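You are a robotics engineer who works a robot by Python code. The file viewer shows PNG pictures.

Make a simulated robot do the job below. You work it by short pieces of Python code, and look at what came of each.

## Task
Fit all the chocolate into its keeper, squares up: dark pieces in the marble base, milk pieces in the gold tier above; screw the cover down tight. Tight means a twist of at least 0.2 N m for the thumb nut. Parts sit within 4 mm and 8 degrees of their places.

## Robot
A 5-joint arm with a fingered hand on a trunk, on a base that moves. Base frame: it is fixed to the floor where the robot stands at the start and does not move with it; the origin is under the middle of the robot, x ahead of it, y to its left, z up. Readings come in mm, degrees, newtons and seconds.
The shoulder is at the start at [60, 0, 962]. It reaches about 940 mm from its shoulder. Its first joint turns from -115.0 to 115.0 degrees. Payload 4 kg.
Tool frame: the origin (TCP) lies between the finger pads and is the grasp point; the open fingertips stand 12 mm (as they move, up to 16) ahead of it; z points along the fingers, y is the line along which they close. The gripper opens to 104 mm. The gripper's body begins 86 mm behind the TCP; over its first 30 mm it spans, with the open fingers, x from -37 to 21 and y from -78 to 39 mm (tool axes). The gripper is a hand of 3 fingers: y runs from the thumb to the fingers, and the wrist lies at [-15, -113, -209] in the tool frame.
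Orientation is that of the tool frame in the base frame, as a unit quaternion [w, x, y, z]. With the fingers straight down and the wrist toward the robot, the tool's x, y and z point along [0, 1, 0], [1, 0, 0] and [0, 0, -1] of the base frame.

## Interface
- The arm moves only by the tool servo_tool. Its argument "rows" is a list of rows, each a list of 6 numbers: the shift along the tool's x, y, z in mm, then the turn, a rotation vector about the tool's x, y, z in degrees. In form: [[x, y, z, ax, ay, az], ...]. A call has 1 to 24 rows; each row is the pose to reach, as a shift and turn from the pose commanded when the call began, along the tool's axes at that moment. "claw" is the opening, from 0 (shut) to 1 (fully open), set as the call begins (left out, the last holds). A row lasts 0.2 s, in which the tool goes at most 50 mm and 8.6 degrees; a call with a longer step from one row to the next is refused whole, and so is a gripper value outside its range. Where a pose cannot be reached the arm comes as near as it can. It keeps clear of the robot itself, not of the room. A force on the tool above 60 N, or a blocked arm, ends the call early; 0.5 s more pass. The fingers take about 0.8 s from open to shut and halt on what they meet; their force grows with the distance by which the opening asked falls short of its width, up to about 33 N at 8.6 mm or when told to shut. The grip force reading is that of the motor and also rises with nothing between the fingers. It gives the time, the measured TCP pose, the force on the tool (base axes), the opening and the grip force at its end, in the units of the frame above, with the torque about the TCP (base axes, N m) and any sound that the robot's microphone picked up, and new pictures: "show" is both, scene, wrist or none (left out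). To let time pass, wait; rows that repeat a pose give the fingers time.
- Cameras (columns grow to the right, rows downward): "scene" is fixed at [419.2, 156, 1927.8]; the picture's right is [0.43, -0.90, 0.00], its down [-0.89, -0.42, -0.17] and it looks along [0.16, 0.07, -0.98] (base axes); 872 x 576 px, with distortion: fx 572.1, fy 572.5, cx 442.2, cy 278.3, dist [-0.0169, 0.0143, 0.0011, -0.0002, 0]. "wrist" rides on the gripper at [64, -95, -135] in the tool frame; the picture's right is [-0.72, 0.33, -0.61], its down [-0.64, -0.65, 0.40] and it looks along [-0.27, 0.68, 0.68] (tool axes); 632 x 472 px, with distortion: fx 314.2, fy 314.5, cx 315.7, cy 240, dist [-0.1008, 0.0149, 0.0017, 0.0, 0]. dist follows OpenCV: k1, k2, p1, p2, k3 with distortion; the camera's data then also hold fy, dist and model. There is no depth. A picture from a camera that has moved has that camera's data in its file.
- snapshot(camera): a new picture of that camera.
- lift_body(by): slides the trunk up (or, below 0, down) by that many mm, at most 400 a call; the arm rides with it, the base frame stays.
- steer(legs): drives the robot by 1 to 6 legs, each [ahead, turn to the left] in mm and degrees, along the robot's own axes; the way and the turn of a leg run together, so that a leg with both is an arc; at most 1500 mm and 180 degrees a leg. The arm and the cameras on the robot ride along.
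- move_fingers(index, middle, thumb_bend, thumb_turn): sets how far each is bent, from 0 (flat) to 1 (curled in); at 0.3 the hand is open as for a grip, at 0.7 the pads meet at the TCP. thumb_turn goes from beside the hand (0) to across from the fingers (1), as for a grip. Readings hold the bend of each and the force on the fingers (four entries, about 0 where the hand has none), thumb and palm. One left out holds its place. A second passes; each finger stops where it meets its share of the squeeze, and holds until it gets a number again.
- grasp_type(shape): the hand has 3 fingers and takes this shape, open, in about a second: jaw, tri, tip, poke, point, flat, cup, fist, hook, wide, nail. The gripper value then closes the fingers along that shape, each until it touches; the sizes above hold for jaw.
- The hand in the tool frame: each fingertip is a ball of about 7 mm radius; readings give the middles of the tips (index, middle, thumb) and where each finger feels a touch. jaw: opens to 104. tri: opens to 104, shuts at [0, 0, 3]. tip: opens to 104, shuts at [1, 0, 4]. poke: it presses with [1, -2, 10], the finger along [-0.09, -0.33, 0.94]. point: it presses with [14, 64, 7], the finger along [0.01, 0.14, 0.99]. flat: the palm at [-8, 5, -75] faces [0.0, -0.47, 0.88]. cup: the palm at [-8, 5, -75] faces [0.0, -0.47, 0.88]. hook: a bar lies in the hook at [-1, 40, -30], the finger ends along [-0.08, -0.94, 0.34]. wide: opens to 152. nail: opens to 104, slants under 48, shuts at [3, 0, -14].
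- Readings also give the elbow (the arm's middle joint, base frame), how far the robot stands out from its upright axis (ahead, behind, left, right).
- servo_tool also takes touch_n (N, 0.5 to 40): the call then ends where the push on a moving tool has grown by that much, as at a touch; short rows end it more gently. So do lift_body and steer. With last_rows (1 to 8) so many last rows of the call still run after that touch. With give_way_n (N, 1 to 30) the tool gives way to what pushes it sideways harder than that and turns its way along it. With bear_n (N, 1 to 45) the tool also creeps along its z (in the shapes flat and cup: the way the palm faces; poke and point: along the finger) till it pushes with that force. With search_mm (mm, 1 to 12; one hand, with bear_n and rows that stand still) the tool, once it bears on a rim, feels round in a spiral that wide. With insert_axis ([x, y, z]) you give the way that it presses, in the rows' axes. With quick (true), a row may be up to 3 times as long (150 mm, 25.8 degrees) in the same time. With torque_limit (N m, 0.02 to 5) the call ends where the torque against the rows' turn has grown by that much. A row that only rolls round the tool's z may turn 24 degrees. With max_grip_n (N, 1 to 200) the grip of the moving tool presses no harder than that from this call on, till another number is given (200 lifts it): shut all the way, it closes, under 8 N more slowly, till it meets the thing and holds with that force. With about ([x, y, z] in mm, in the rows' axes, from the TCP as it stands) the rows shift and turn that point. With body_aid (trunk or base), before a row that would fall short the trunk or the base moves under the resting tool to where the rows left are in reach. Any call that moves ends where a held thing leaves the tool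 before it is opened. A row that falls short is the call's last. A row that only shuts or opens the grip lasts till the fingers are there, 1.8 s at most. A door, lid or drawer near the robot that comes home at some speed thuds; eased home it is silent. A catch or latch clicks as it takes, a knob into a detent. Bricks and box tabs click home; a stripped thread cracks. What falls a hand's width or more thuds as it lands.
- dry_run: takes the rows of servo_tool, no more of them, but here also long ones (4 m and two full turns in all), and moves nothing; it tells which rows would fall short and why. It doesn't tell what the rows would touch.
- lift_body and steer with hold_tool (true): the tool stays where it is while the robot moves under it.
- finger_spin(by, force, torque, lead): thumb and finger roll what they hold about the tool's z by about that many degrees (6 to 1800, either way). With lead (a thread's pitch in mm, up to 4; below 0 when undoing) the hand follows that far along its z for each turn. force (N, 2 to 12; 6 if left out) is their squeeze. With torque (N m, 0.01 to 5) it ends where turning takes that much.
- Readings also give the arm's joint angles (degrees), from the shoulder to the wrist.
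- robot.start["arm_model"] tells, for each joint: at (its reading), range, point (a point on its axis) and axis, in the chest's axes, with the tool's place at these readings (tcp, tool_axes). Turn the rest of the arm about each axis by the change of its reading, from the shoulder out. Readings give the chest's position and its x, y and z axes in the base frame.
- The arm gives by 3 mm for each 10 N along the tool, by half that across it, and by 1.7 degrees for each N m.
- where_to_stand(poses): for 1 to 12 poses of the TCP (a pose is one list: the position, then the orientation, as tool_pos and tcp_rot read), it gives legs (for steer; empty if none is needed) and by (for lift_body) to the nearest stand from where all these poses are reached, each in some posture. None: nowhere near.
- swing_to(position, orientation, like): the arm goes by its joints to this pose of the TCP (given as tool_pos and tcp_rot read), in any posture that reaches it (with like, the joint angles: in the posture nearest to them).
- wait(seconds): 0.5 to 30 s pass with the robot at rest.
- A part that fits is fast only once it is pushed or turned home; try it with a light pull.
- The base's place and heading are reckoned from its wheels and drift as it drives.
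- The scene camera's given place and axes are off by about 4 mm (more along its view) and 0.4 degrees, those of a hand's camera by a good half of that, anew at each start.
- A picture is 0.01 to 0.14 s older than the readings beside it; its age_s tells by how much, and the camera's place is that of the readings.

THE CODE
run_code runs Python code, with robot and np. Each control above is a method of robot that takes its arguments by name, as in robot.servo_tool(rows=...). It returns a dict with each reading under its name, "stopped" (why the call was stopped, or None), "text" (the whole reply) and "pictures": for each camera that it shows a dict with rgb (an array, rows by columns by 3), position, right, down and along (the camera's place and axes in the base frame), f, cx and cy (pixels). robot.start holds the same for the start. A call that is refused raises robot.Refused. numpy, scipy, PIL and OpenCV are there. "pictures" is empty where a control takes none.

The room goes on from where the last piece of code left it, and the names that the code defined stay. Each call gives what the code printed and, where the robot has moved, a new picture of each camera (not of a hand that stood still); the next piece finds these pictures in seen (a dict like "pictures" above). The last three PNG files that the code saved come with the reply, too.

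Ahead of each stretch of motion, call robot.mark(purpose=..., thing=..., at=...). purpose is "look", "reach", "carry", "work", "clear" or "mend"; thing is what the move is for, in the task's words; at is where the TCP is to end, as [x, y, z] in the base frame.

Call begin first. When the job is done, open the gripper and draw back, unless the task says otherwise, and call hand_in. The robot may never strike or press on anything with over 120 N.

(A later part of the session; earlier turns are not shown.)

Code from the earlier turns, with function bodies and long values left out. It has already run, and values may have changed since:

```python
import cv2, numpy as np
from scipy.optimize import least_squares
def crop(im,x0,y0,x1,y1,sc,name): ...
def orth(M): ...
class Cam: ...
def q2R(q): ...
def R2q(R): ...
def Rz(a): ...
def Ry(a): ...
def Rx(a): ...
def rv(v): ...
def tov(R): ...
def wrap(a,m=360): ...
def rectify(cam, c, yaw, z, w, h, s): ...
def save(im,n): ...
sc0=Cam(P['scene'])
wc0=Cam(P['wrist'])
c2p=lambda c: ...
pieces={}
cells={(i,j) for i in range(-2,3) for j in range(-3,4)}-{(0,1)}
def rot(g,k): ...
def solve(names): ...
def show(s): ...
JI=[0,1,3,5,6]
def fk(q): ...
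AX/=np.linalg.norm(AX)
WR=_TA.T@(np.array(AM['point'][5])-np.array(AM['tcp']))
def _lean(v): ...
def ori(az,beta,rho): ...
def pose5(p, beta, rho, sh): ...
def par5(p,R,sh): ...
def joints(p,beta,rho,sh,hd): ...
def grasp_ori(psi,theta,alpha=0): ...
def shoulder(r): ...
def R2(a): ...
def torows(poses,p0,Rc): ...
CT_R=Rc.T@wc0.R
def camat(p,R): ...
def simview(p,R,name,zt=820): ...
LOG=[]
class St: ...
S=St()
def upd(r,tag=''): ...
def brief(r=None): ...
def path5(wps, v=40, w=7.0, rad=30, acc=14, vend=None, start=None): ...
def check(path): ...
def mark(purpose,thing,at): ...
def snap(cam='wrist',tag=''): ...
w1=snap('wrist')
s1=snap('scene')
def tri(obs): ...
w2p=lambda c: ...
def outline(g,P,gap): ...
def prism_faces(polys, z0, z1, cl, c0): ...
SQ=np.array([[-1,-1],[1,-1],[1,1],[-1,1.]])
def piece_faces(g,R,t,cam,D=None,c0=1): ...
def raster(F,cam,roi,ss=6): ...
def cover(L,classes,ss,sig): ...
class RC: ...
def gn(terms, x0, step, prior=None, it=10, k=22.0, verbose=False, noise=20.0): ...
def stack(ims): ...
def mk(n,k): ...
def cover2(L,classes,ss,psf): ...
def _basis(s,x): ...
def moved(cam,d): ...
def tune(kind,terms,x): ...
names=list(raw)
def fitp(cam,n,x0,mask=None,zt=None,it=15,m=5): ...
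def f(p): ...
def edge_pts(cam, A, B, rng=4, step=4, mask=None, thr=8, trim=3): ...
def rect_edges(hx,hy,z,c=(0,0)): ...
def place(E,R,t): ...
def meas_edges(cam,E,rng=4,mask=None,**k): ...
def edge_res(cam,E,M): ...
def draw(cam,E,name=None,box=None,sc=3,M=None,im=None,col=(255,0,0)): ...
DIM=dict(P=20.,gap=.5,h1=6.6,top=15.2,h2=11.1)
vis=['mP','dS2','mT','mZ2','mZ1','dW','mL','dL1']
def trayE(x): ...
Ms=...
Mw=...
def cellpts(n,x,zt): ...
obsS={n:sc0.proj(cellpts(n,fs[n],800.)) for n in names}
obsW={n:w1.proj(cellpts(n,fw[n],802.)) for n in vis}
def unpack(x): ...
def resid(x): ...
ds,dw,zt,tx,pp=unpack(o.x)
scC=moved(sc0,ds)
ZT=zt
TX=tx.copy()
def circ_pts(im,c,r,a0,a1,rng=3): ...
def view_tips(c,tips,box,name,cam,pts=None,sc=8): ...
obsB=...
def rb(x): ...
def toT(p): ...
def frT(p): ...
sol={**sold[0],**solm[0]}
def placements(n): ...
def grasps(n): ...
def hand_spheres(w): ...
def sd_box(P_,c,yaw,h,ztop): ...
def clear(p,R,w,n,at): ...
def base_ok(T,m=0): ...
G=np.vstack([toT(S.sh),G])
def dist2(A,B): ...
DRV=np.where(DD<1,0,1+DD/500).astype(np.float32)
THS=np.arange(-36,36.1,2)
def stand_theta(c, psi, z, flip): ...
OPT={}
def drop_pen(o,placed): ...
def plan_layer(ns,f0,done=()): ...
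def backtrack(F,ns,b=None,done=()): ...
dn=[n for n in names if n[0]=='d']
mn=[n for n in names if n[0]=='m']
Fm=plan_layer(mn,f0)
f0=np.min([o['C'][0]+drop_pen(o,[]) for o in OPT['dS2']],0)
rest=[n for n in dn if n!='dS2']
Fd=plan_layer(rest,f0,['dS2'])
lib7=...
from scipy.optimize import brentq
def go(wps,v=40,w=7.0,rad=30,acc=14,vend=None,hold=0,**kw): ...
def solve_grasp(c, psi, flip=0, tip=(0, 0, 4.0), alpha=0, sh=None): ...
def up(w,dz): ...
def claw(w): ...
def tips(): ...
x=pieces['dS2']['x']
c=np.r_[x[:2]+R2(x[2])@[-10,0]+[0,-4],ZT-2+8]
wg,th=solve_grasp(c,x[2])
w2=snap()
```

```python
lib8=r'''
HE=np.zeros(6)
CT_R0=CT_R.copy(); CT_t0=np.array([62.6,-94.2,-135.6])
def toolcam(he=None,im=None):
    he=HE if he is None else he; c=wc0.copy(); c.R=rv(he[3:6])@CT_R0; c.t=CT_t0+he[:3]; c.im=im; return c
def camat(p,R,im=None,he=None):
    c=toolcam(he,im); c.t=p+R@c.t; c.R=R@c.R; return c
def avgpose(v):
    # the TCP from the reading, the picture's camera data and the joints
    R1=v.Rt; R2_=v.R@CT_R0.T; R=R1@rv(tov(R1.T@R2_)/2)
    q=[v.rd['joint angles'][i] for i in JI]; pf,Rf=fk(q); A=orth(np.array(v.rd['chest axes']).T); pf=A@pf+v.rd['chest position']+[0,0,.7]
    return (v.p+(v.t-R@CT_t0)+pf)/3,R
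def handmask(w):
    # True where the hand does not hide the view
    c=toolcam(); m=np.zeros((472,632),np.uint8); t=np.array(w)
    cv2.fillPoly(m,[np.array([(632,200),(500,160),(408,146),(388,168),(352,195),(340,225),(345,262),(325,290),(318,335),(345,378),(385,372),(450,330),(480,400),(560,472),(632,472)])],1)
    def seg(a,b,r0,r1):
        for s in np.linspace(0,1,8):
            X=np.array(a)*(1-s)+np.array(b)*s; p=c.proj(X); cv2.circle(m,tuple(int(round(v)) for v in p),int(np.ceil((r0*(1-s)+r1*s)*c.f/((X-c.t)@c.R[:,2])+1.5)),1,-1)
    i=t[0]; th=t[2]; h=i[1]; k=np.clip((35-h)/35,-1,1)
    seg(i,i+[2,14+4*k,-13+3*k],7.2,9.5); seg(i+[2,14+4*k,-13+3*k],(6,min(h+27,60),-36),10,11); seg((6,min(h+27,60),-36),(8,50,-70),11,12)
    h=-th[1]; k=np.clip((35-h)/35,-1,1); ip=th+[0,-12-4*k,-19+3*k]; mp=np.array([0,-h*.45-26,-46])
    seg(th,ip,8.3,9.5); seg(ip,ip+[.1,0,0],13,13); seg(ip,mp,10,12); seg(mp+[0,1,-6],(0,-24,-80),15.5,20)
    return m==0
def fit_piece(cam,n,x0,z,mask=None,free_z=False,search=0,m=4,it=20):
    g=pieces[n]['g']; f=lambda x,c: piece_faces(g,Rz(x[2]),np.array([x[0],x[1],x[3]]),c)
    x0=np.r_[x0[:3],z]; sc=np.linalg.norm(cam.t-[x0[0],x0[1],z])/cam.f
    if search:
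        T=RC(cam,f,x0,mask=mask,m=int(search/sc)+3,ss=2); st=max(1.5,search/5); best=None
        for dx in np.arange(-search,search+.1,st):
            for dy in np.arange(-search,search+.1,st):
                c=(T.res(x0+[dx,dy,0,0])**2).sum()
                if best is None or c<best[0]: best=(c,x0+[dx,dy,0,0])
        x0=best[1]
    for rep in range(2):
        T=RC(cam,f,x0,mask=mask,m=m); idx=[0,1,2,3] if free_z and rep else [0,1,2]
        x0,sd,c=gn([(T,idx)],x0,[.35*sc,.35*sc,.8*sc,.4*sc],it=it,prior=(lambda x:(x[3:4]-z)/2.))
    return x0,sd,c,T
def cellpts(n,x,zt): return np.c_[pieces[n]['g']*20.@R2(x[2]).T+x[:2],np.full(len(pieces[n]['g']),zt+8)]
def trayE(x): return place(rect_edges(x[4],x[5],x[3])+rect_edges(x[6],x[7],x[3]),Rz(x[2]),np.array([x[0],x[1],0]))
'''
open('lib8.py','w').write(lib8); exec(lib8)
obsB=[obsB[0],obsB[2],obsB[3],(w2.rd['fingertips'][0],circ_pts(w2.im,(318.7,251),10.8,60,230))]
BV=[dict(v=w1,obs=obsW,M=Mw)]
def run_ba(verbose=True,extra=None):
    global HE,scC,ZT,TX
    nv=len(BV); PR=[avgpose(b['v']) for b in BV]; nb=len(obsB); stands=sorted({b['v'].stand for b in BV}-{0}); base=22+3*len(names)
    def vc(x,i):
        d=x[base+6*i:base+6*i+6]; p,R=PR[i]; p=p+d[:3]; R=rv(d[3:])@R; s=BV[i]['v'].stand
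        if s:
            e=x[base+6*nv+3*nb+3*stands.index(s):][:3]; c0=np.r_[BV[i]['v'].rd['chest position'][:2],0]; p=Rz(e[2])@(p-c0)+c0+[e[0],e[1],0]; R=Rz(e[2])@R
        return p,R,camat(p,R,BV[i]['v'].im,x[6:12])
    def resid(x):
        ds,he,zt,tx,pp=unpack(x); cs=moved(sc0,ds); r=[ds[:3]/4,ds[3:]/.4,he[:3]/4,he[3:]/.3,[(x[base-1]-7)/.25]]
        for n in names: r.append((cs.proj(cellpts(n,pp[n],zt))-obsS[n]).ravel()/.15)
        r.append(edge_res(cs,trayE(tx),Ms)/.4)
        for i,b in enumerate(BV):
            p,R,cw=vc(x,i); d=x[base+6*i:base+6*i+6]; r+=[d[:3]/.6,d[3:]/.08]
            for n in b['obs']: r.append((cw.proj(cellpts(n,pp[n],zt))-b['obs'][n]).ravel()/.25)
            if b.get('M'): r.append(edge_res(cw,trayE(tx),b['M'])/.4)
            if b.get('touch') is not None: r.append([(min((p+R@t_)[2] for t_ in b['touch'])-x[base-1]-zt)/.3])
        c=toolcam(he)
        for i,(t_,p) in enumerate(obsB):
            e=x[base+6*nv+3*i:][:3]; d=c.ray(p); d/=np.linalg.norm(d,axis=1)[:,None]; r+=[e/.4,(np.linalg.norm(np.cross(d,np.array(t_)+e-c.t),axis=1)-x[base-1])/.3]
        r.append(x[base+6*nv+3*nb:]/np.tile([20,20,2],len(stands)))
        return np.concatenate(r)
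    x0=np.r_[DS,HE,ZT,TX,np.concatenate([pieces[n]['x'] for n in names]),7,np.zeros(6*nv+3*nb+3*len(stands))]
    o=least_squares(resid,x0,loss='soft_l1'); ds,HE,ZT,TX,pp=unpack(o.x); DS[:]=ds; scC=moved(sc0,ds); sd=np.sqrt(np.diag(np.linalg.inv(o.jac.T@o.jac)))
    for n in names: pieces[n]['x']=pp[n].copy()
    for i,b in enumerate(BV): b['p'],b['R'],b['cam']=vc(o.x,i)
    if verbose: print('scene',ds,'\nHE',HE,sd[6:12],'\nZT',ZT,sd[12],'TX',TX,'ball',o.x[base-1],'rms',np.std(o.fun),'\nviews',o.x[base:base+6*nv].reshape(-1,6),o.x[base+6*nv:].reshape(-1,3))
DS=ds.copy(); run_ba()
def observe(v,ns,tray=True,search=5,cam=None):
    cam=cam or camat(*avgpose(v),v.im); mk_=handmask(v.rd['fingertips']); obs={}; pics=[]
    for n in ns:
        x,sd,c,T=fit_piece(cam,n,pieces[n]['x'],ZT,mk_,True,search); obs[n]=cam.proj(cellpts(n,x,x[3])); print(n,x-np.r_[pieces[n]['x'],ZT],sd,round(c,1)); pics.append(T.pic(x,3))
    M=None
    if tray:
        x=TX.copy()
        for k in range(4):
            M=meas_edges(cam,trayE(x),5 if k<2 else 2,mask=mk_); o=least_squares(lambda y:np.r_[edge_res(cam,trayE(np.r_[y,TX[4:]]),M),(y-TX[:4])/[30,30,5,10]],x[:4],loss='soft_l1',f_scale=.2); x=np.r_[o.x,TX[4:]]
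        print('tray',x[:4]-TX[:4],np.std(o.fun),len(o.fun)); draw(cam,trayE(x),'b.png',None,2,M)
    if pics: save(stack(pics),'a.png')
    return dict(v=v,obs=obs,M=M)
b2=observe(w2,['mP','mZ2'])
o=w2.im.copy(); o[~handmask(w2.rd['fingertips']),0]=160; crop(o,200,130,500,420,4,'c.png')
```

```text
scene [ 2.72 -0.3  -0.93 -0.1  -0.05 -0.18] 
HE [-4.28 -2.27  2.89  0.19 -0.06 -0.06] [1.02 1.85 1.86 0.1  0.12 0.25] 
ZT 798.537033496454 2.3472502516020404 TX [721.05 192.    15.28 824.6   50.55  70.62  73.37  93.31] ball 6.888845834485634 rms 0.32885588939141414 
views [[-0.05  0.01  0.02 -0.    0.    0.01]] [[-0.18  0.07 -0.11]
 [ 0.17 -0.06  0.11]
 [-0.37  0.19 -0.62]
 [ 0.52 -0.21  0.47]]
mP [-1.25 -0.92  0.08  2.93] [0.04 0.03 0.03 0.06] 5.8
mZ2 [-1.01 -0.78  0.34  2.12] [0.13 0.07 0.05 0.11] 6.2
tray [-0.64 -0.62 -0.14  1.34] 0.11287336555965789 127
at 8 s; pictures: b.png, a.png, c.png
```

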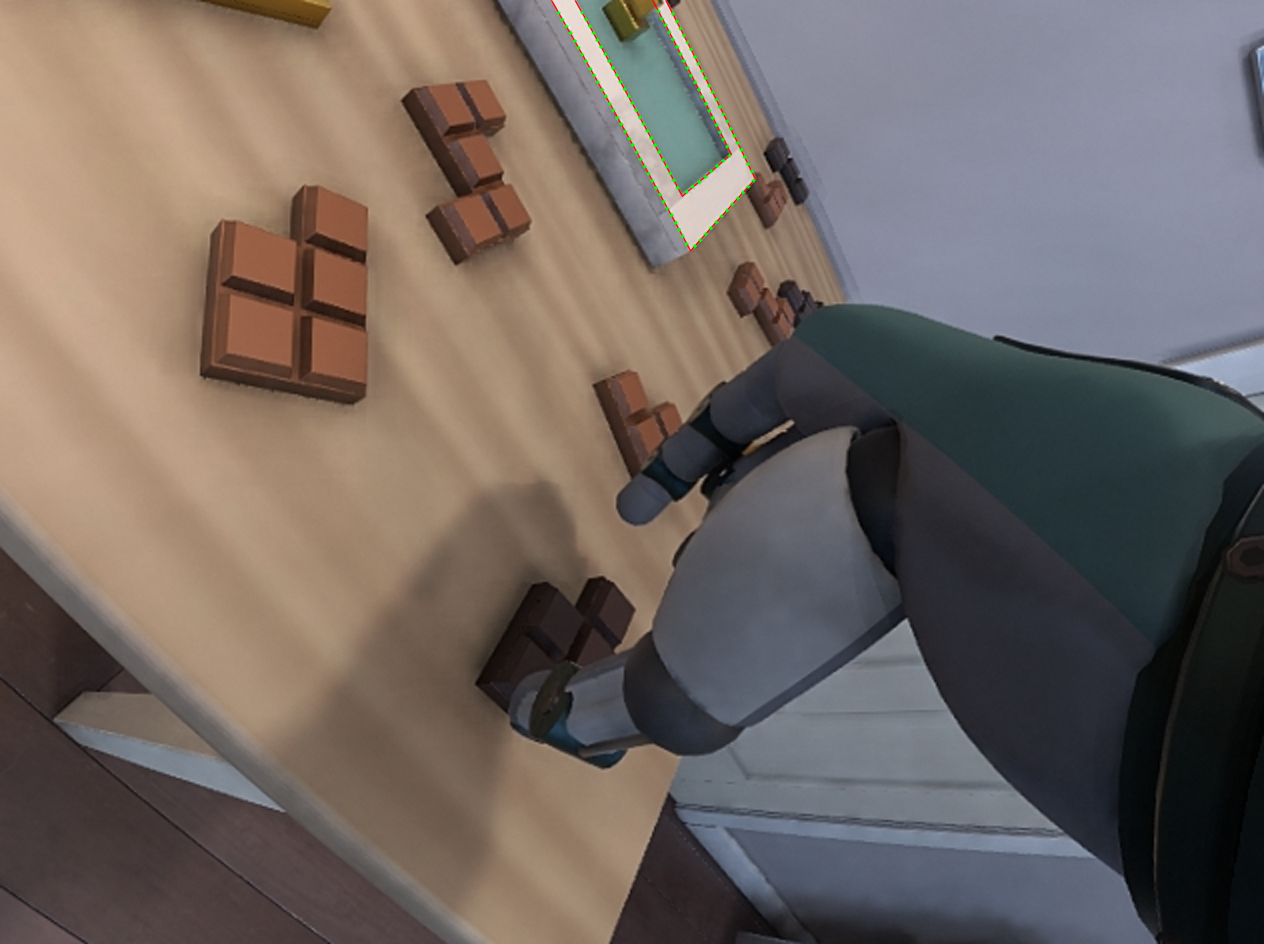

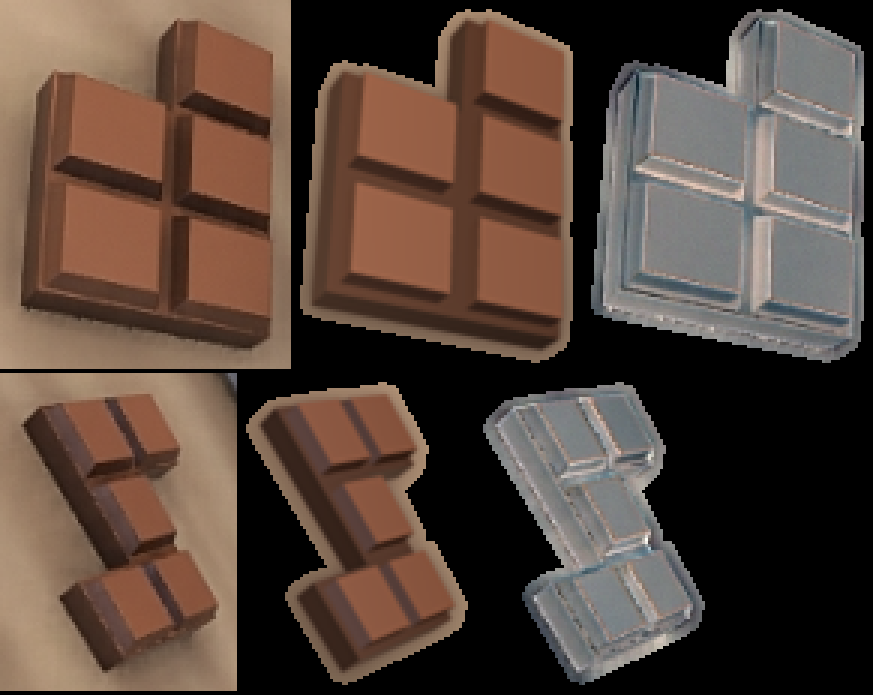

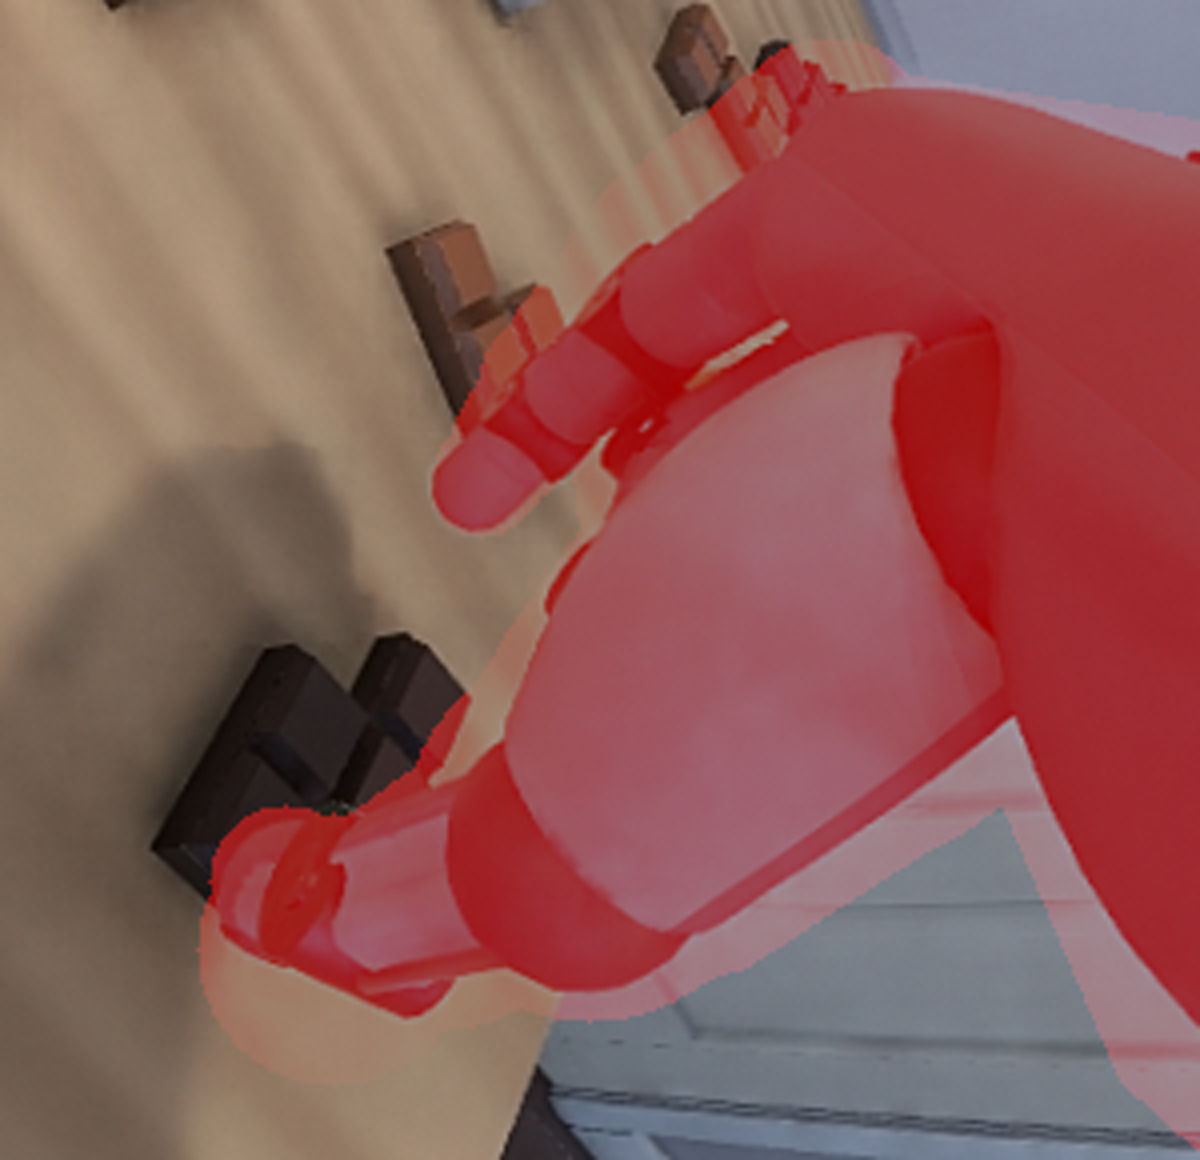

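```python
lib9=r'''
def piece_faces(g,R,t,cam,D=None,c0=1):
    D=D or DIM; cl=R.T@(cam.t-t); cs=set(map(tuple,np.asarray(g).tolist()))
    F=prism_faces([outline(g,D['P'],D['gap'])],0,D['h1'],cl,c0)
    for c in sorted(cs,key=lambda c:-np.linalg.norm(np.array(c)*D['P']-cl[:2])):
        b=np.c_[np.array(c)*D['P']+SQ*D['bot']/2,np.full(4,D['h1'])]; u=np.c_[np.array(c)*D['P']+SQ*D['top']/2,np.full(4,D['h2'])]
        for k,nb in enumerate([(0,-1),(1,0),(0,1),(-1,0)]):
            f=np.array([b[k],b[(k+1)%4],u[(k+1)%4],u[k]]); nrm=np.cross(f[1]-f[0],f[3]-f[0])
            if nrm@(cl-f[0])>0: F.append((f,c0+6+k+4*((c[0]+nb[0],c[1]+nb[1]) in cs)))
        F.append((u,c0+5))
    return [(f@R.T+t,c) for f,c in F]
'''
open('lib9.py','w').write(lib9); exec(lib9)
DIM=dict(P=20.,gap=.5,h1=6.6,top=15.2,h2=11.1,bot=17.5)
c2=camat(*avgpose(w2),w2.im); c1=BV[0]['cam']; mk2=handmask(w2.rd['fingertips'])
items=[(c2,'mP'),(c2,'mZ2'),(c1,'mP'),(c1,'mZ2'),(c1,'mT')]
x0=[.5,6.6,15.2,11.1,17.5]
for c,n in items: x0+=list(fit_piece(c,n,pieces[n]['x'],ZT,None,True,4)[0])
x0=np.array(x0)
def mk(n,k): return lambda x,c: piece_faces(pieces[n]['g'],Rz(x[k+2]),np.array([x[k],x[k+1],x[k+3]]),c,dict(P=20.,gap=x[0],h1=x[1],top=x[2],h2=x[3],bot=x[4]))
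terms=[(RC(c,mk(n,5+4*i),x0,m=4),[0,1,2,3,4]+list(range(5+4*i,9+4*i))) for i,(c,n) in enumerate(items)]
x,sd,c=gn(terms,x0,[.15,.25,.25,.25,.3]+[.25,.25,.4,.3]*5,it=25); print(c,x,sd[:5])
tune('wrist',terms,x); x,sd,c=gn(terms,x,[.15,.25,.25,.25,.3]+[.25,.25,.4,.3]*5,it=25); print(c,x)
save(stack([T.pic(x,4) for T,_ in terms[:2]]),'a.png'); crop(w2.im,90,30,280,210,7,'b.png')
```

```text
5.064123297849986 [  0.52   7.29  14.87  11.7   17.29 498.74 115.6  -28.92 800.76 584.62 158.25  10.16 800.79 499.69 116.39 -28.98 798.62 585.18 159.02  10.1  799.79 601.12
  33.52  -2.68 797.79] [0.01 0.04 0.02 0.03 0.04]
wrist [np.float64(0.603801860379523), np.float64(1.6587559141792951), np.float64(0.5830801020096925)]
5.035117027255553 [  0.51   7.31  14.86  11.73  17.27 498.8  115.58 -28.98 800.69 585.41 158.59  10.19 800.15 499.83 116.44 -28.94 798.22 584.92 158.94  10.16 800.12 601.15
  33.57  -2.75 797.82]
at 8 s; pictures: a.png, b.png
```

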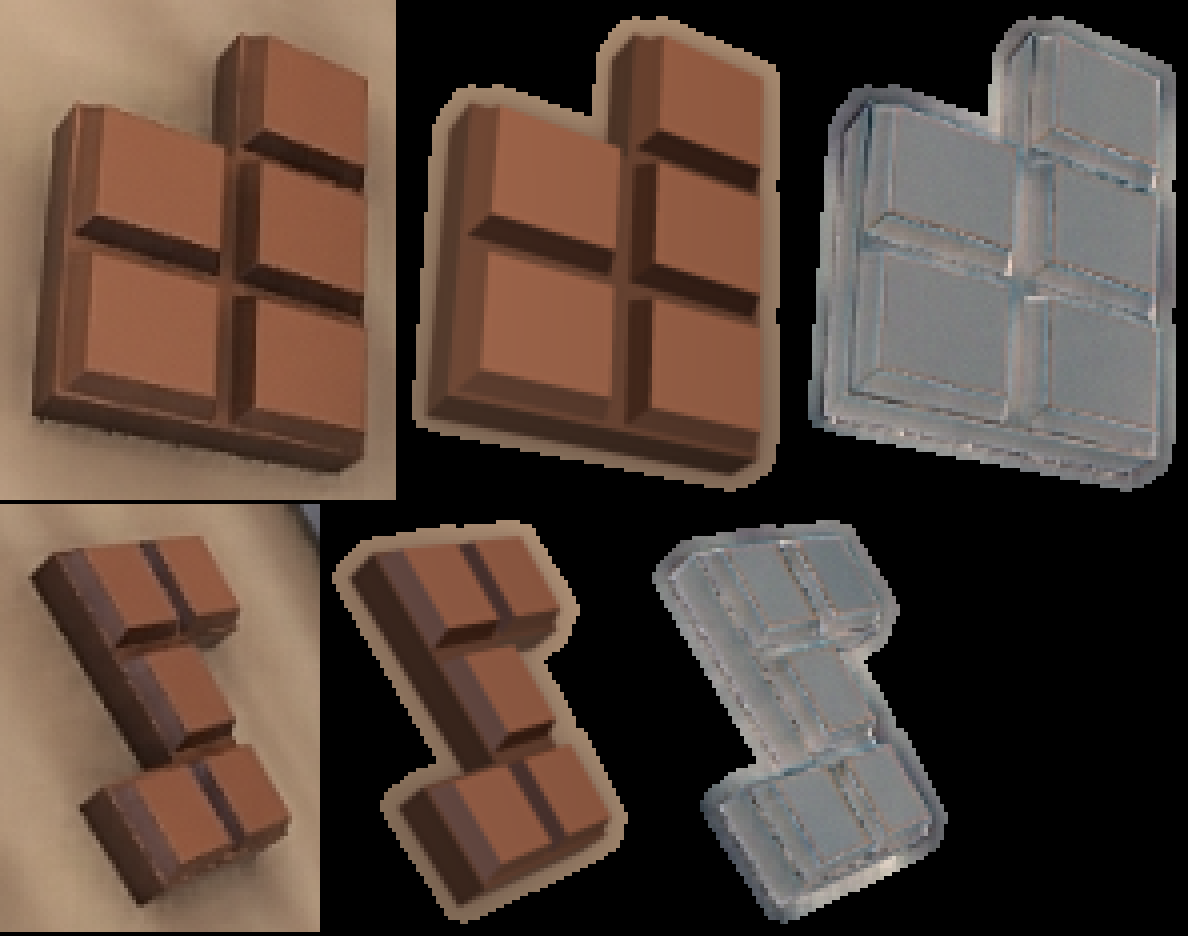

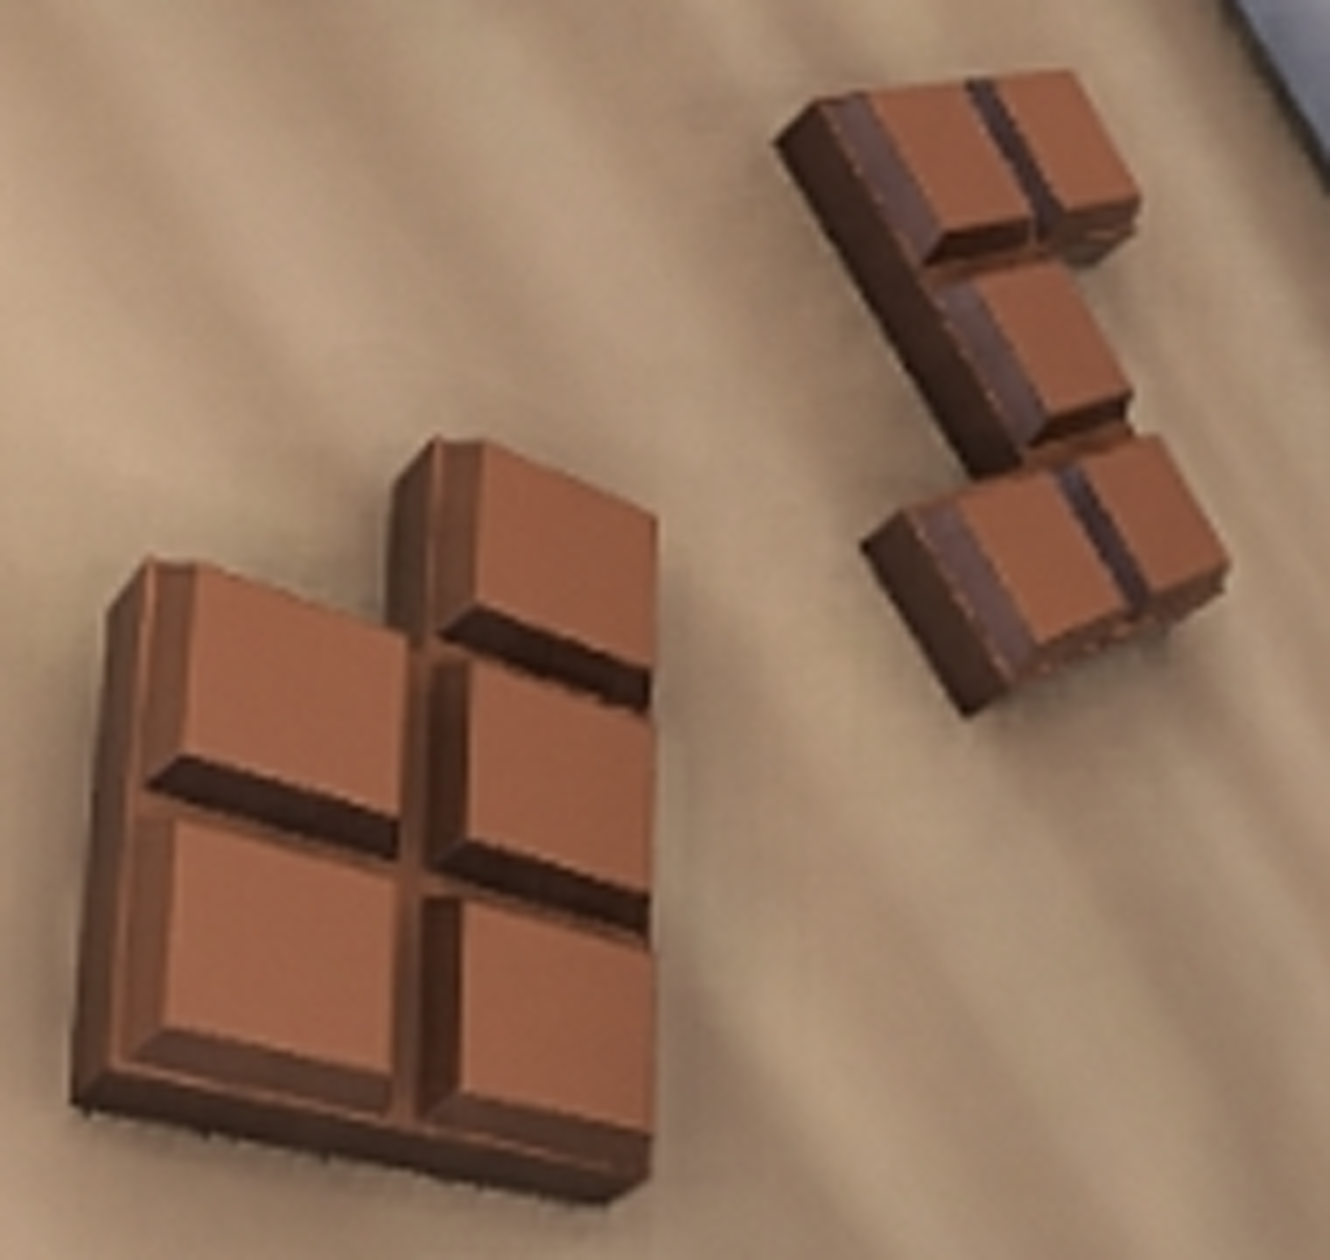

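```python
DIM=dict(P=20.,gap=.51,h1=7.3,top=14.87,h2=11.7,bot=17.3)
for n in names:
    xx,sd,c,T=fit_piece(scC,n,pieces[n]['x'],ZT,m=3); obsS[n]=scC.proj(cellpts(n,xx,xx[3]))
b1=observe(w1,vis,search=0,cam=BV[0]['cam']); b2=observe(w2,['mP','mZ2','dS2'],search=3)
BV=[b1,b2]; run_ba(); print(pieces['dS2']['x'])
for b in BV:
    for n in b['obs']: print(n,(b['cam'].proj(cellpts(n,pieces[n]['x'],ZT))-b['obs'][n]).ravel())
```

```text
mP [-0.22 -0.09  0.    0.05] [0.1  0.04 0.07 0.19] 4.7
dS2 [-0.04  0.04  0.03 -0.75] [0.11 0.07 0.09 0.22] 5.0
mT [ 1.42 -0.19 -0.69 -1.41] [0.27 0.07 0.16 0.31] 5.0
mZ2 [ 0.18  0.11  0.29 -0.45] [0.16 0.09 0.09 0.23] 5.7
mZ1 [ 0.65  0.11 -0.32 -0.41] [0.44 0.13 0.22 0.36] 5.8
dW [ 2.46 -0.29 -0.13 -1.57] [0.6  0.14 0.22 0.4 ] 5.2
mL [ 1.73  0.21  0.19 -1.34] [0.75 0.17 0.27 0.52] 4.9
dL1 [ 2.1  -0.18 -0.52 -0.97] [0.5  0.12 0.25 0.29] 5.4
tray [ 0.11  0.1  -0.02 -0.11] 0.08667794128087243 141
mP [-1.15 -0.89  0.04  2.25] [0.03 0.02 0.03 0.05] 4.5
mZ2 [-0.91 -0.77  0.29  1.72] [0.09 0.05 0.05 0.08] 5.6
dS2 [  2.17 -13.18 -11.34  -3.15] [0.15 0.09 0.11 0.23] 6.6
tray [-0.64 -0.62 -0.14  1.34] 0.11287336555965789 127
scene [ 3.86 -0.65  0.82 -0.1  -0.01 -0.43] 
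HE [-3.83 -1.51  3.69  0.12 -0.06  0.23] [1.01 1.66 1.7  0.09 0.1  0.26] 
ZT 799.3716887742888 2.4288330660658093 TX [721.96 190.37  15.01 824.82  50.6   70.68  73.54  93.39] ball 6.862626575988357 rms 2.2333597210232874 
views [[-0.68 -0.3   1.39 -0.03  0.05  0.09]
 [ 0.51  0.32 -1.78  0.07 -0.04 -0.07]] [[-0.1   0.1  -0.1 ]
 [ 0.08 -0.09  0.11]
 [-0.43  0.16 -0.54]
 [ 0.58 -0.19  0.47]]
[507.86  -6.29  16.94]
mP [-0.06 -0.24 -0.08 -0.22 -0.1  -0.19 -0.11 -0.25 -0.13 -0.22]
dS2 [ 1.5   0.54  1.03  0.39  1.17 -0.13  0.65 -0.3 ]
mT [ 0.03  0.03  0.12  0.04  0.21  0.03  0.08 -0.06]
mZ2 [ 0.04 -0.08 -0.04 -0.1  -0.04 -0.02 -0.04  0.07 -0.12  0.06]
mZ1 [-0.08  0.04 -0.02  0.09 -0.04  0.13 -0.06  0.17  0.01  0.23]
dW [0.08 0.03 0.08 0.07 0.05 0.03 0.05 0.07 0.02 0.03]
mL [ 0.1  -0.13  0.05 -0.13  0.   -0.14 -0.02 -0.21]
dL1 [-0.05 -0.12 -0.02 -0.13  0.   -0.14  0.01 -0.06]
mP [ 0.04  0.11  0.11  0.24  0.18  0.4  -0.09  0.16 -0.04  0.36]
mZ2 [ 0.08 -0.17  0.02 -0.27  0.11 -0.12  0.2   0.03  0.13 -0.01]
dS2 [ -3.07 -11.71  -0.81  -7.59  -4.9   -4.84  -2.59   0.61]
at 8 s; pictures: b.png, a.png
```

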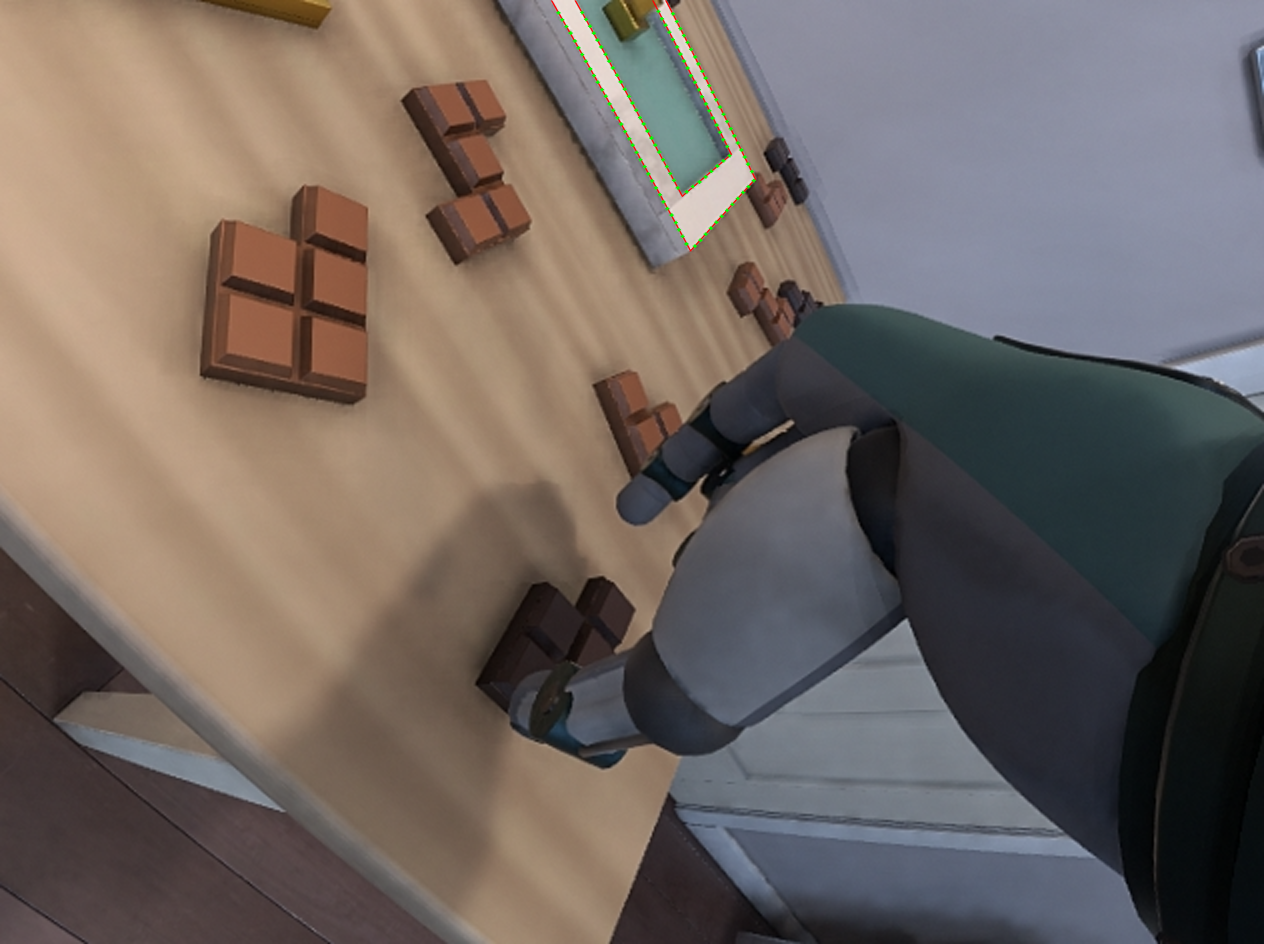

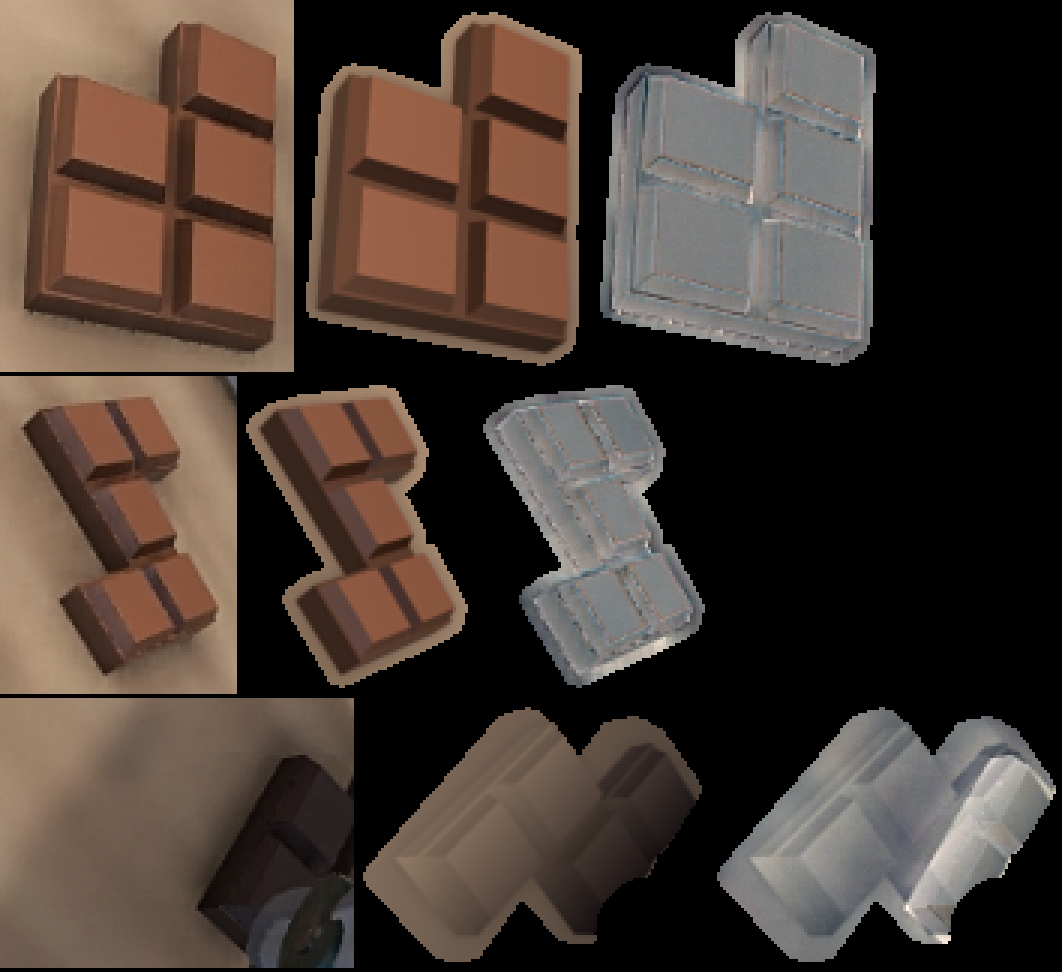

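```python
s2=snap('scene')
d=np.abs(s2.im.astype(float)-sc0.im.astype(float)).max(-1)
a=np.hstack([cv2.resize(np.ascontiguousarray(i[330:440,490:610]),None,fx=6,fy=6,interpolation=cv2.INTER_CUBIC) for i in (s1.im,s2.im)]); save(a,'a.png')
save(np.clip(cv2.resize(d[60:440,260:660],None,fx=3,fy=3)*4,0,255),'b.png')
print(LOG[-1][1]['text'])
```

```text
time_s: 7.6
tool_pos: [499.1, -4.0, 845.4]
tcp_rot: [0.108, 0.577, 0.806, -0.078]
force: [0.3, -0.5, 0.5]
torque: [-0.02, -0.01, 0.01]
width: 55.9
finger_force: 0.1
shape: tip
bend: [0.48, 0.93, 0.5, 1.0]
finger forces: [0.0, 0.0, 0.1, 0.0, 0.0, 0.1]
fingertips: [[-0.7, 34.9, 3.4], [-8.9, -3.8, -47.5], [0.2, -36.0, 3.1]]
joint angles: [0.4, 17.0, 0.0, 137.7, 0.0, -14.2, -24.5]
elbow: [195.8, -1.4, 1354.3]
joints allow a turn about the tool's z of: [0.0, 0.0]
trunk travel left (down, up): [-555.0, 435.0]
robot x, y, heading: [1.9, -1.3, 0.1]
stands out: [550.0, 286.0, 326.0, 326.0]
chest position: [-0.3, -0.4, 1040.7]
chest axes: [[1.0, 0.0, 0.0], [0.0, 1.0, -0.0001], [0.0, 0.0001, 1.0]]
at 8 s; pictures: a.png, b.png
```

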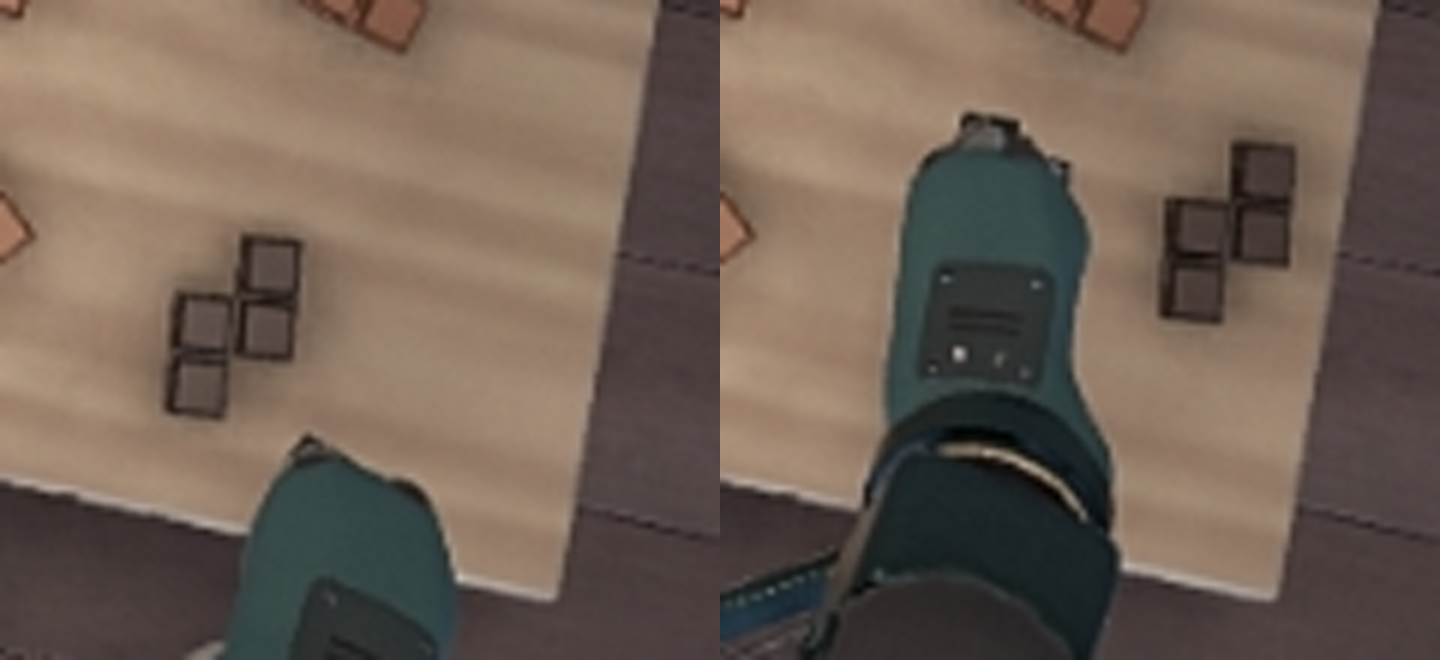

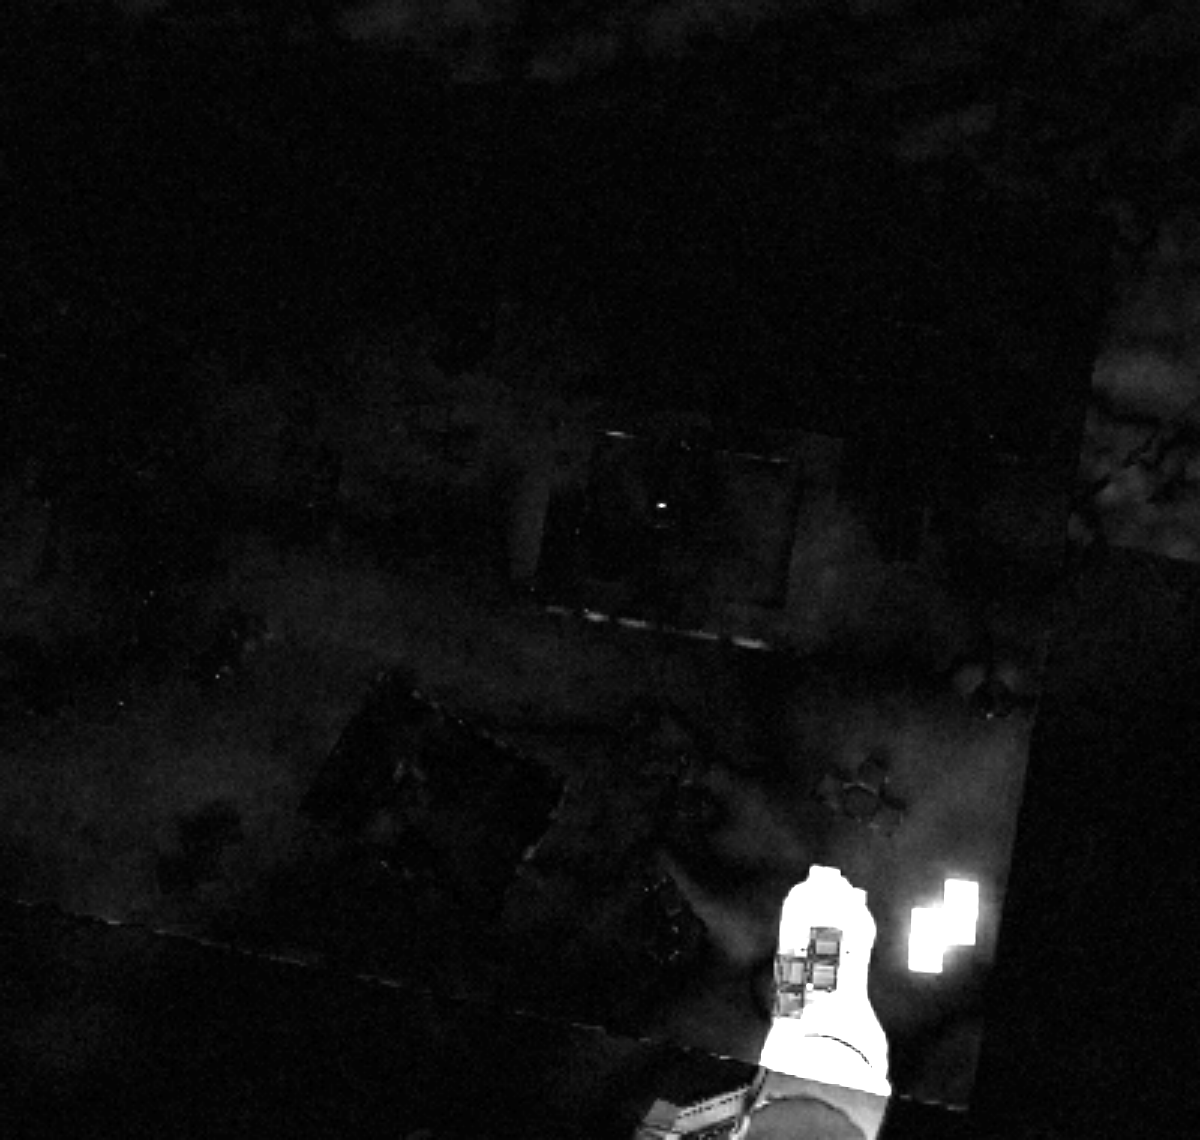

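```python
pieces['old']=dict(pieces['dS2']); names.append('old'); obsS['old']=obsS['dS2']; b1['obs']['old']=b1['obs'].pop('dS2'); b2['obs'].pop('dS2')
def scene_now(v=None):
    c=scC.copy(); c.im=(v or snap('scene')).im; return c
cs=scene_now(s2); X=cs.hit((np.array([1263-720,172])+.5)/6-.5+[490,330],ZT+11)
xx,sd,c,T=fit_piece(cs,'dS2',[X[0],X[1],19],ZT,m=3); print(xx,sd,c); obsS['dS2']=cs.proj(cellpts('dS2',xx,xx[3])); pieces['dS2']['x']=xx[:3]
run_ba()
b2=observe(w2,['mP','mZ2','dS2'],search=2,cam=b2['cam']); BV=[b1,b2]; run_ba(); print(pieces['dS2']['x'],toT(pieces['dS2']['x'][:2]))
for b in BV:
    for n in b['obs']: print(n,(b['cam'].proj(cellpts(n,pieces[n]['x'],ZT))-b['obs'][n]).ravel())
x=pieces['dS2']['x']
for cc_ in ([-10,0],[-30,20]):
    c=np.r_[x[:2]+R2(x[2])@cc_,ZT+8]; wg,th=solve_grasp(c,x[2]); print(wg,th,joints(wg[:3],wg[3],wg[4],S.sh,S.hd))
```

```text
[572.71 -73.28  19.16 799.37] [0.09 0.11 0.19 2.  ] 4.326761589587246
scene [ 2.06 -0.95 -0.84 -0.06 -0.06 -0.25] 
HE [-4.21 -2.24  2.94  0.18 -0.08 -0.05] [0.82 1.41 1.44 0.07 0.08 0.2 ] 
ZT 799.6343185454205 1.5470778388796194 TX [720.64 191.55  15.22 825.4   50.48  70.55  73.37  93.26] ball 6.88633317082053 rms 0.29603413817784974 
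views [[-0.23 -0.26  0.5   0.02 -0.   -0.  ]
 [ 0.19  0.29 -0.46 -0.02  0.    0.01]] [[-0.18  0.08 -0.11]
 [ 0.17 -0.06  0.1 ]
 [-0.37  0.2  -0.63]
 [ 0.53 -0.2   0.46]]
mP [-0.41 -0.17  0.01  0.59] [0.03 0.02 0.03 0.05] 4.6
mZ2 [-0.12 -0.04  0.08  0.1 ] [0.09 0.05 0.05 0.08] 5.6
<string>:62: RuntimeWarning: Mean of empty slice.
numpy/_core/_methods.py:136: RuntimeWarning: invalid value encountered in divide
  ret = um.true_divide(
<string>:84: RuntimeWarning: invalid value encountered in scalar divide
dS2 [-2. -2.  0.  0.] [309.81 309.81 708.13   2.  ] nan
tray [-0.23 -0.03 -0.04  0.1 ] 0.1044138916093677 127
scene [ 4.79  1.05  0.52 -0.18  0.07 -0.3 ] 
HE [-4.23 -1.78  3.54  0.16 -0.11 -0.01] [0.89 1.57 1.59 0.08 0.08 0.21] 
ZT 799.2174286836407 1.9031821798966424 TX [721.15 191.13  15.2  824.8   50.51  70.6   73.41  93.32] ball 6.866514355237768 rms 0.5718944211822072 
views [[-0.48 -0.3   0.9   0.02  0.02 -0.  ]
 [ 0.36  0.27 -0.97 -0.02 -0.03  0.01]] [[-0.16  0.09 -0.12]
 [ 0.13 -0.09  0.13]
 [-0.38  0.18 -0.58]
 [ 0.53 -0.2   0.46]]
[570.87 -73.77  19.32] [ 539.26 -201.33]
mP [ 0.02 -0.16  0.04 -0.14  0.07 -0.13  0.04 -0.13  0.06 -0.11]
mT [ 0.    0.06  0.1   0.07  0.2   0.08  0.07 -0.03]
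mZ2 [-0.02 -0.09 -0.07 -0.07 -0.03 -0.02 -0.    0.02 -0.04  0.05]
mZ1 [-0.06  0.06  0.    0.12 -0.02  0.16 -0.06  0.19  0.01  0.26]
dW [0.12 0.06 0.12 0.1  0.08 0.06 0.07 0.1  0.03 0.06]
mL [ 0.11 -0.09  0.06 -0.09  0.   -0.09 -0.03 -0.17]
dL1 [-0.06 -0.07 -0.02 -0.08  0.02 -0.09  0.   -0.  ]
old [ 0.07 -0.03  0.08  0.03  0.03  0.03  0.03  0.1 ]
mP [-0.09  0.08 -0.09  0.09 -0.09  0.1  -0.09  0.06 -0.09  0.08]
mZ2 [ 0.04 -0.07 -0.01 -0.14 -0.01 -0.05 -0.01  0.03 -0.07 -0.02]
dS2 [ 0.02 -0.3   0.04 -0.25  0.01 -0.29  0.02 -0.23]
[560.93 -75.63 810.91  42.49 -34.64] -22.57989509568541 [  7.68  29.12 126.99 -18.59 -34.64]
[535.46 -63.43 810.94  42.06 -33.37] -21.62733958236402 [  6.74  26.64 131.86 -20.57 -33.37]
at 8 s; pictures: b.png, a.png
```

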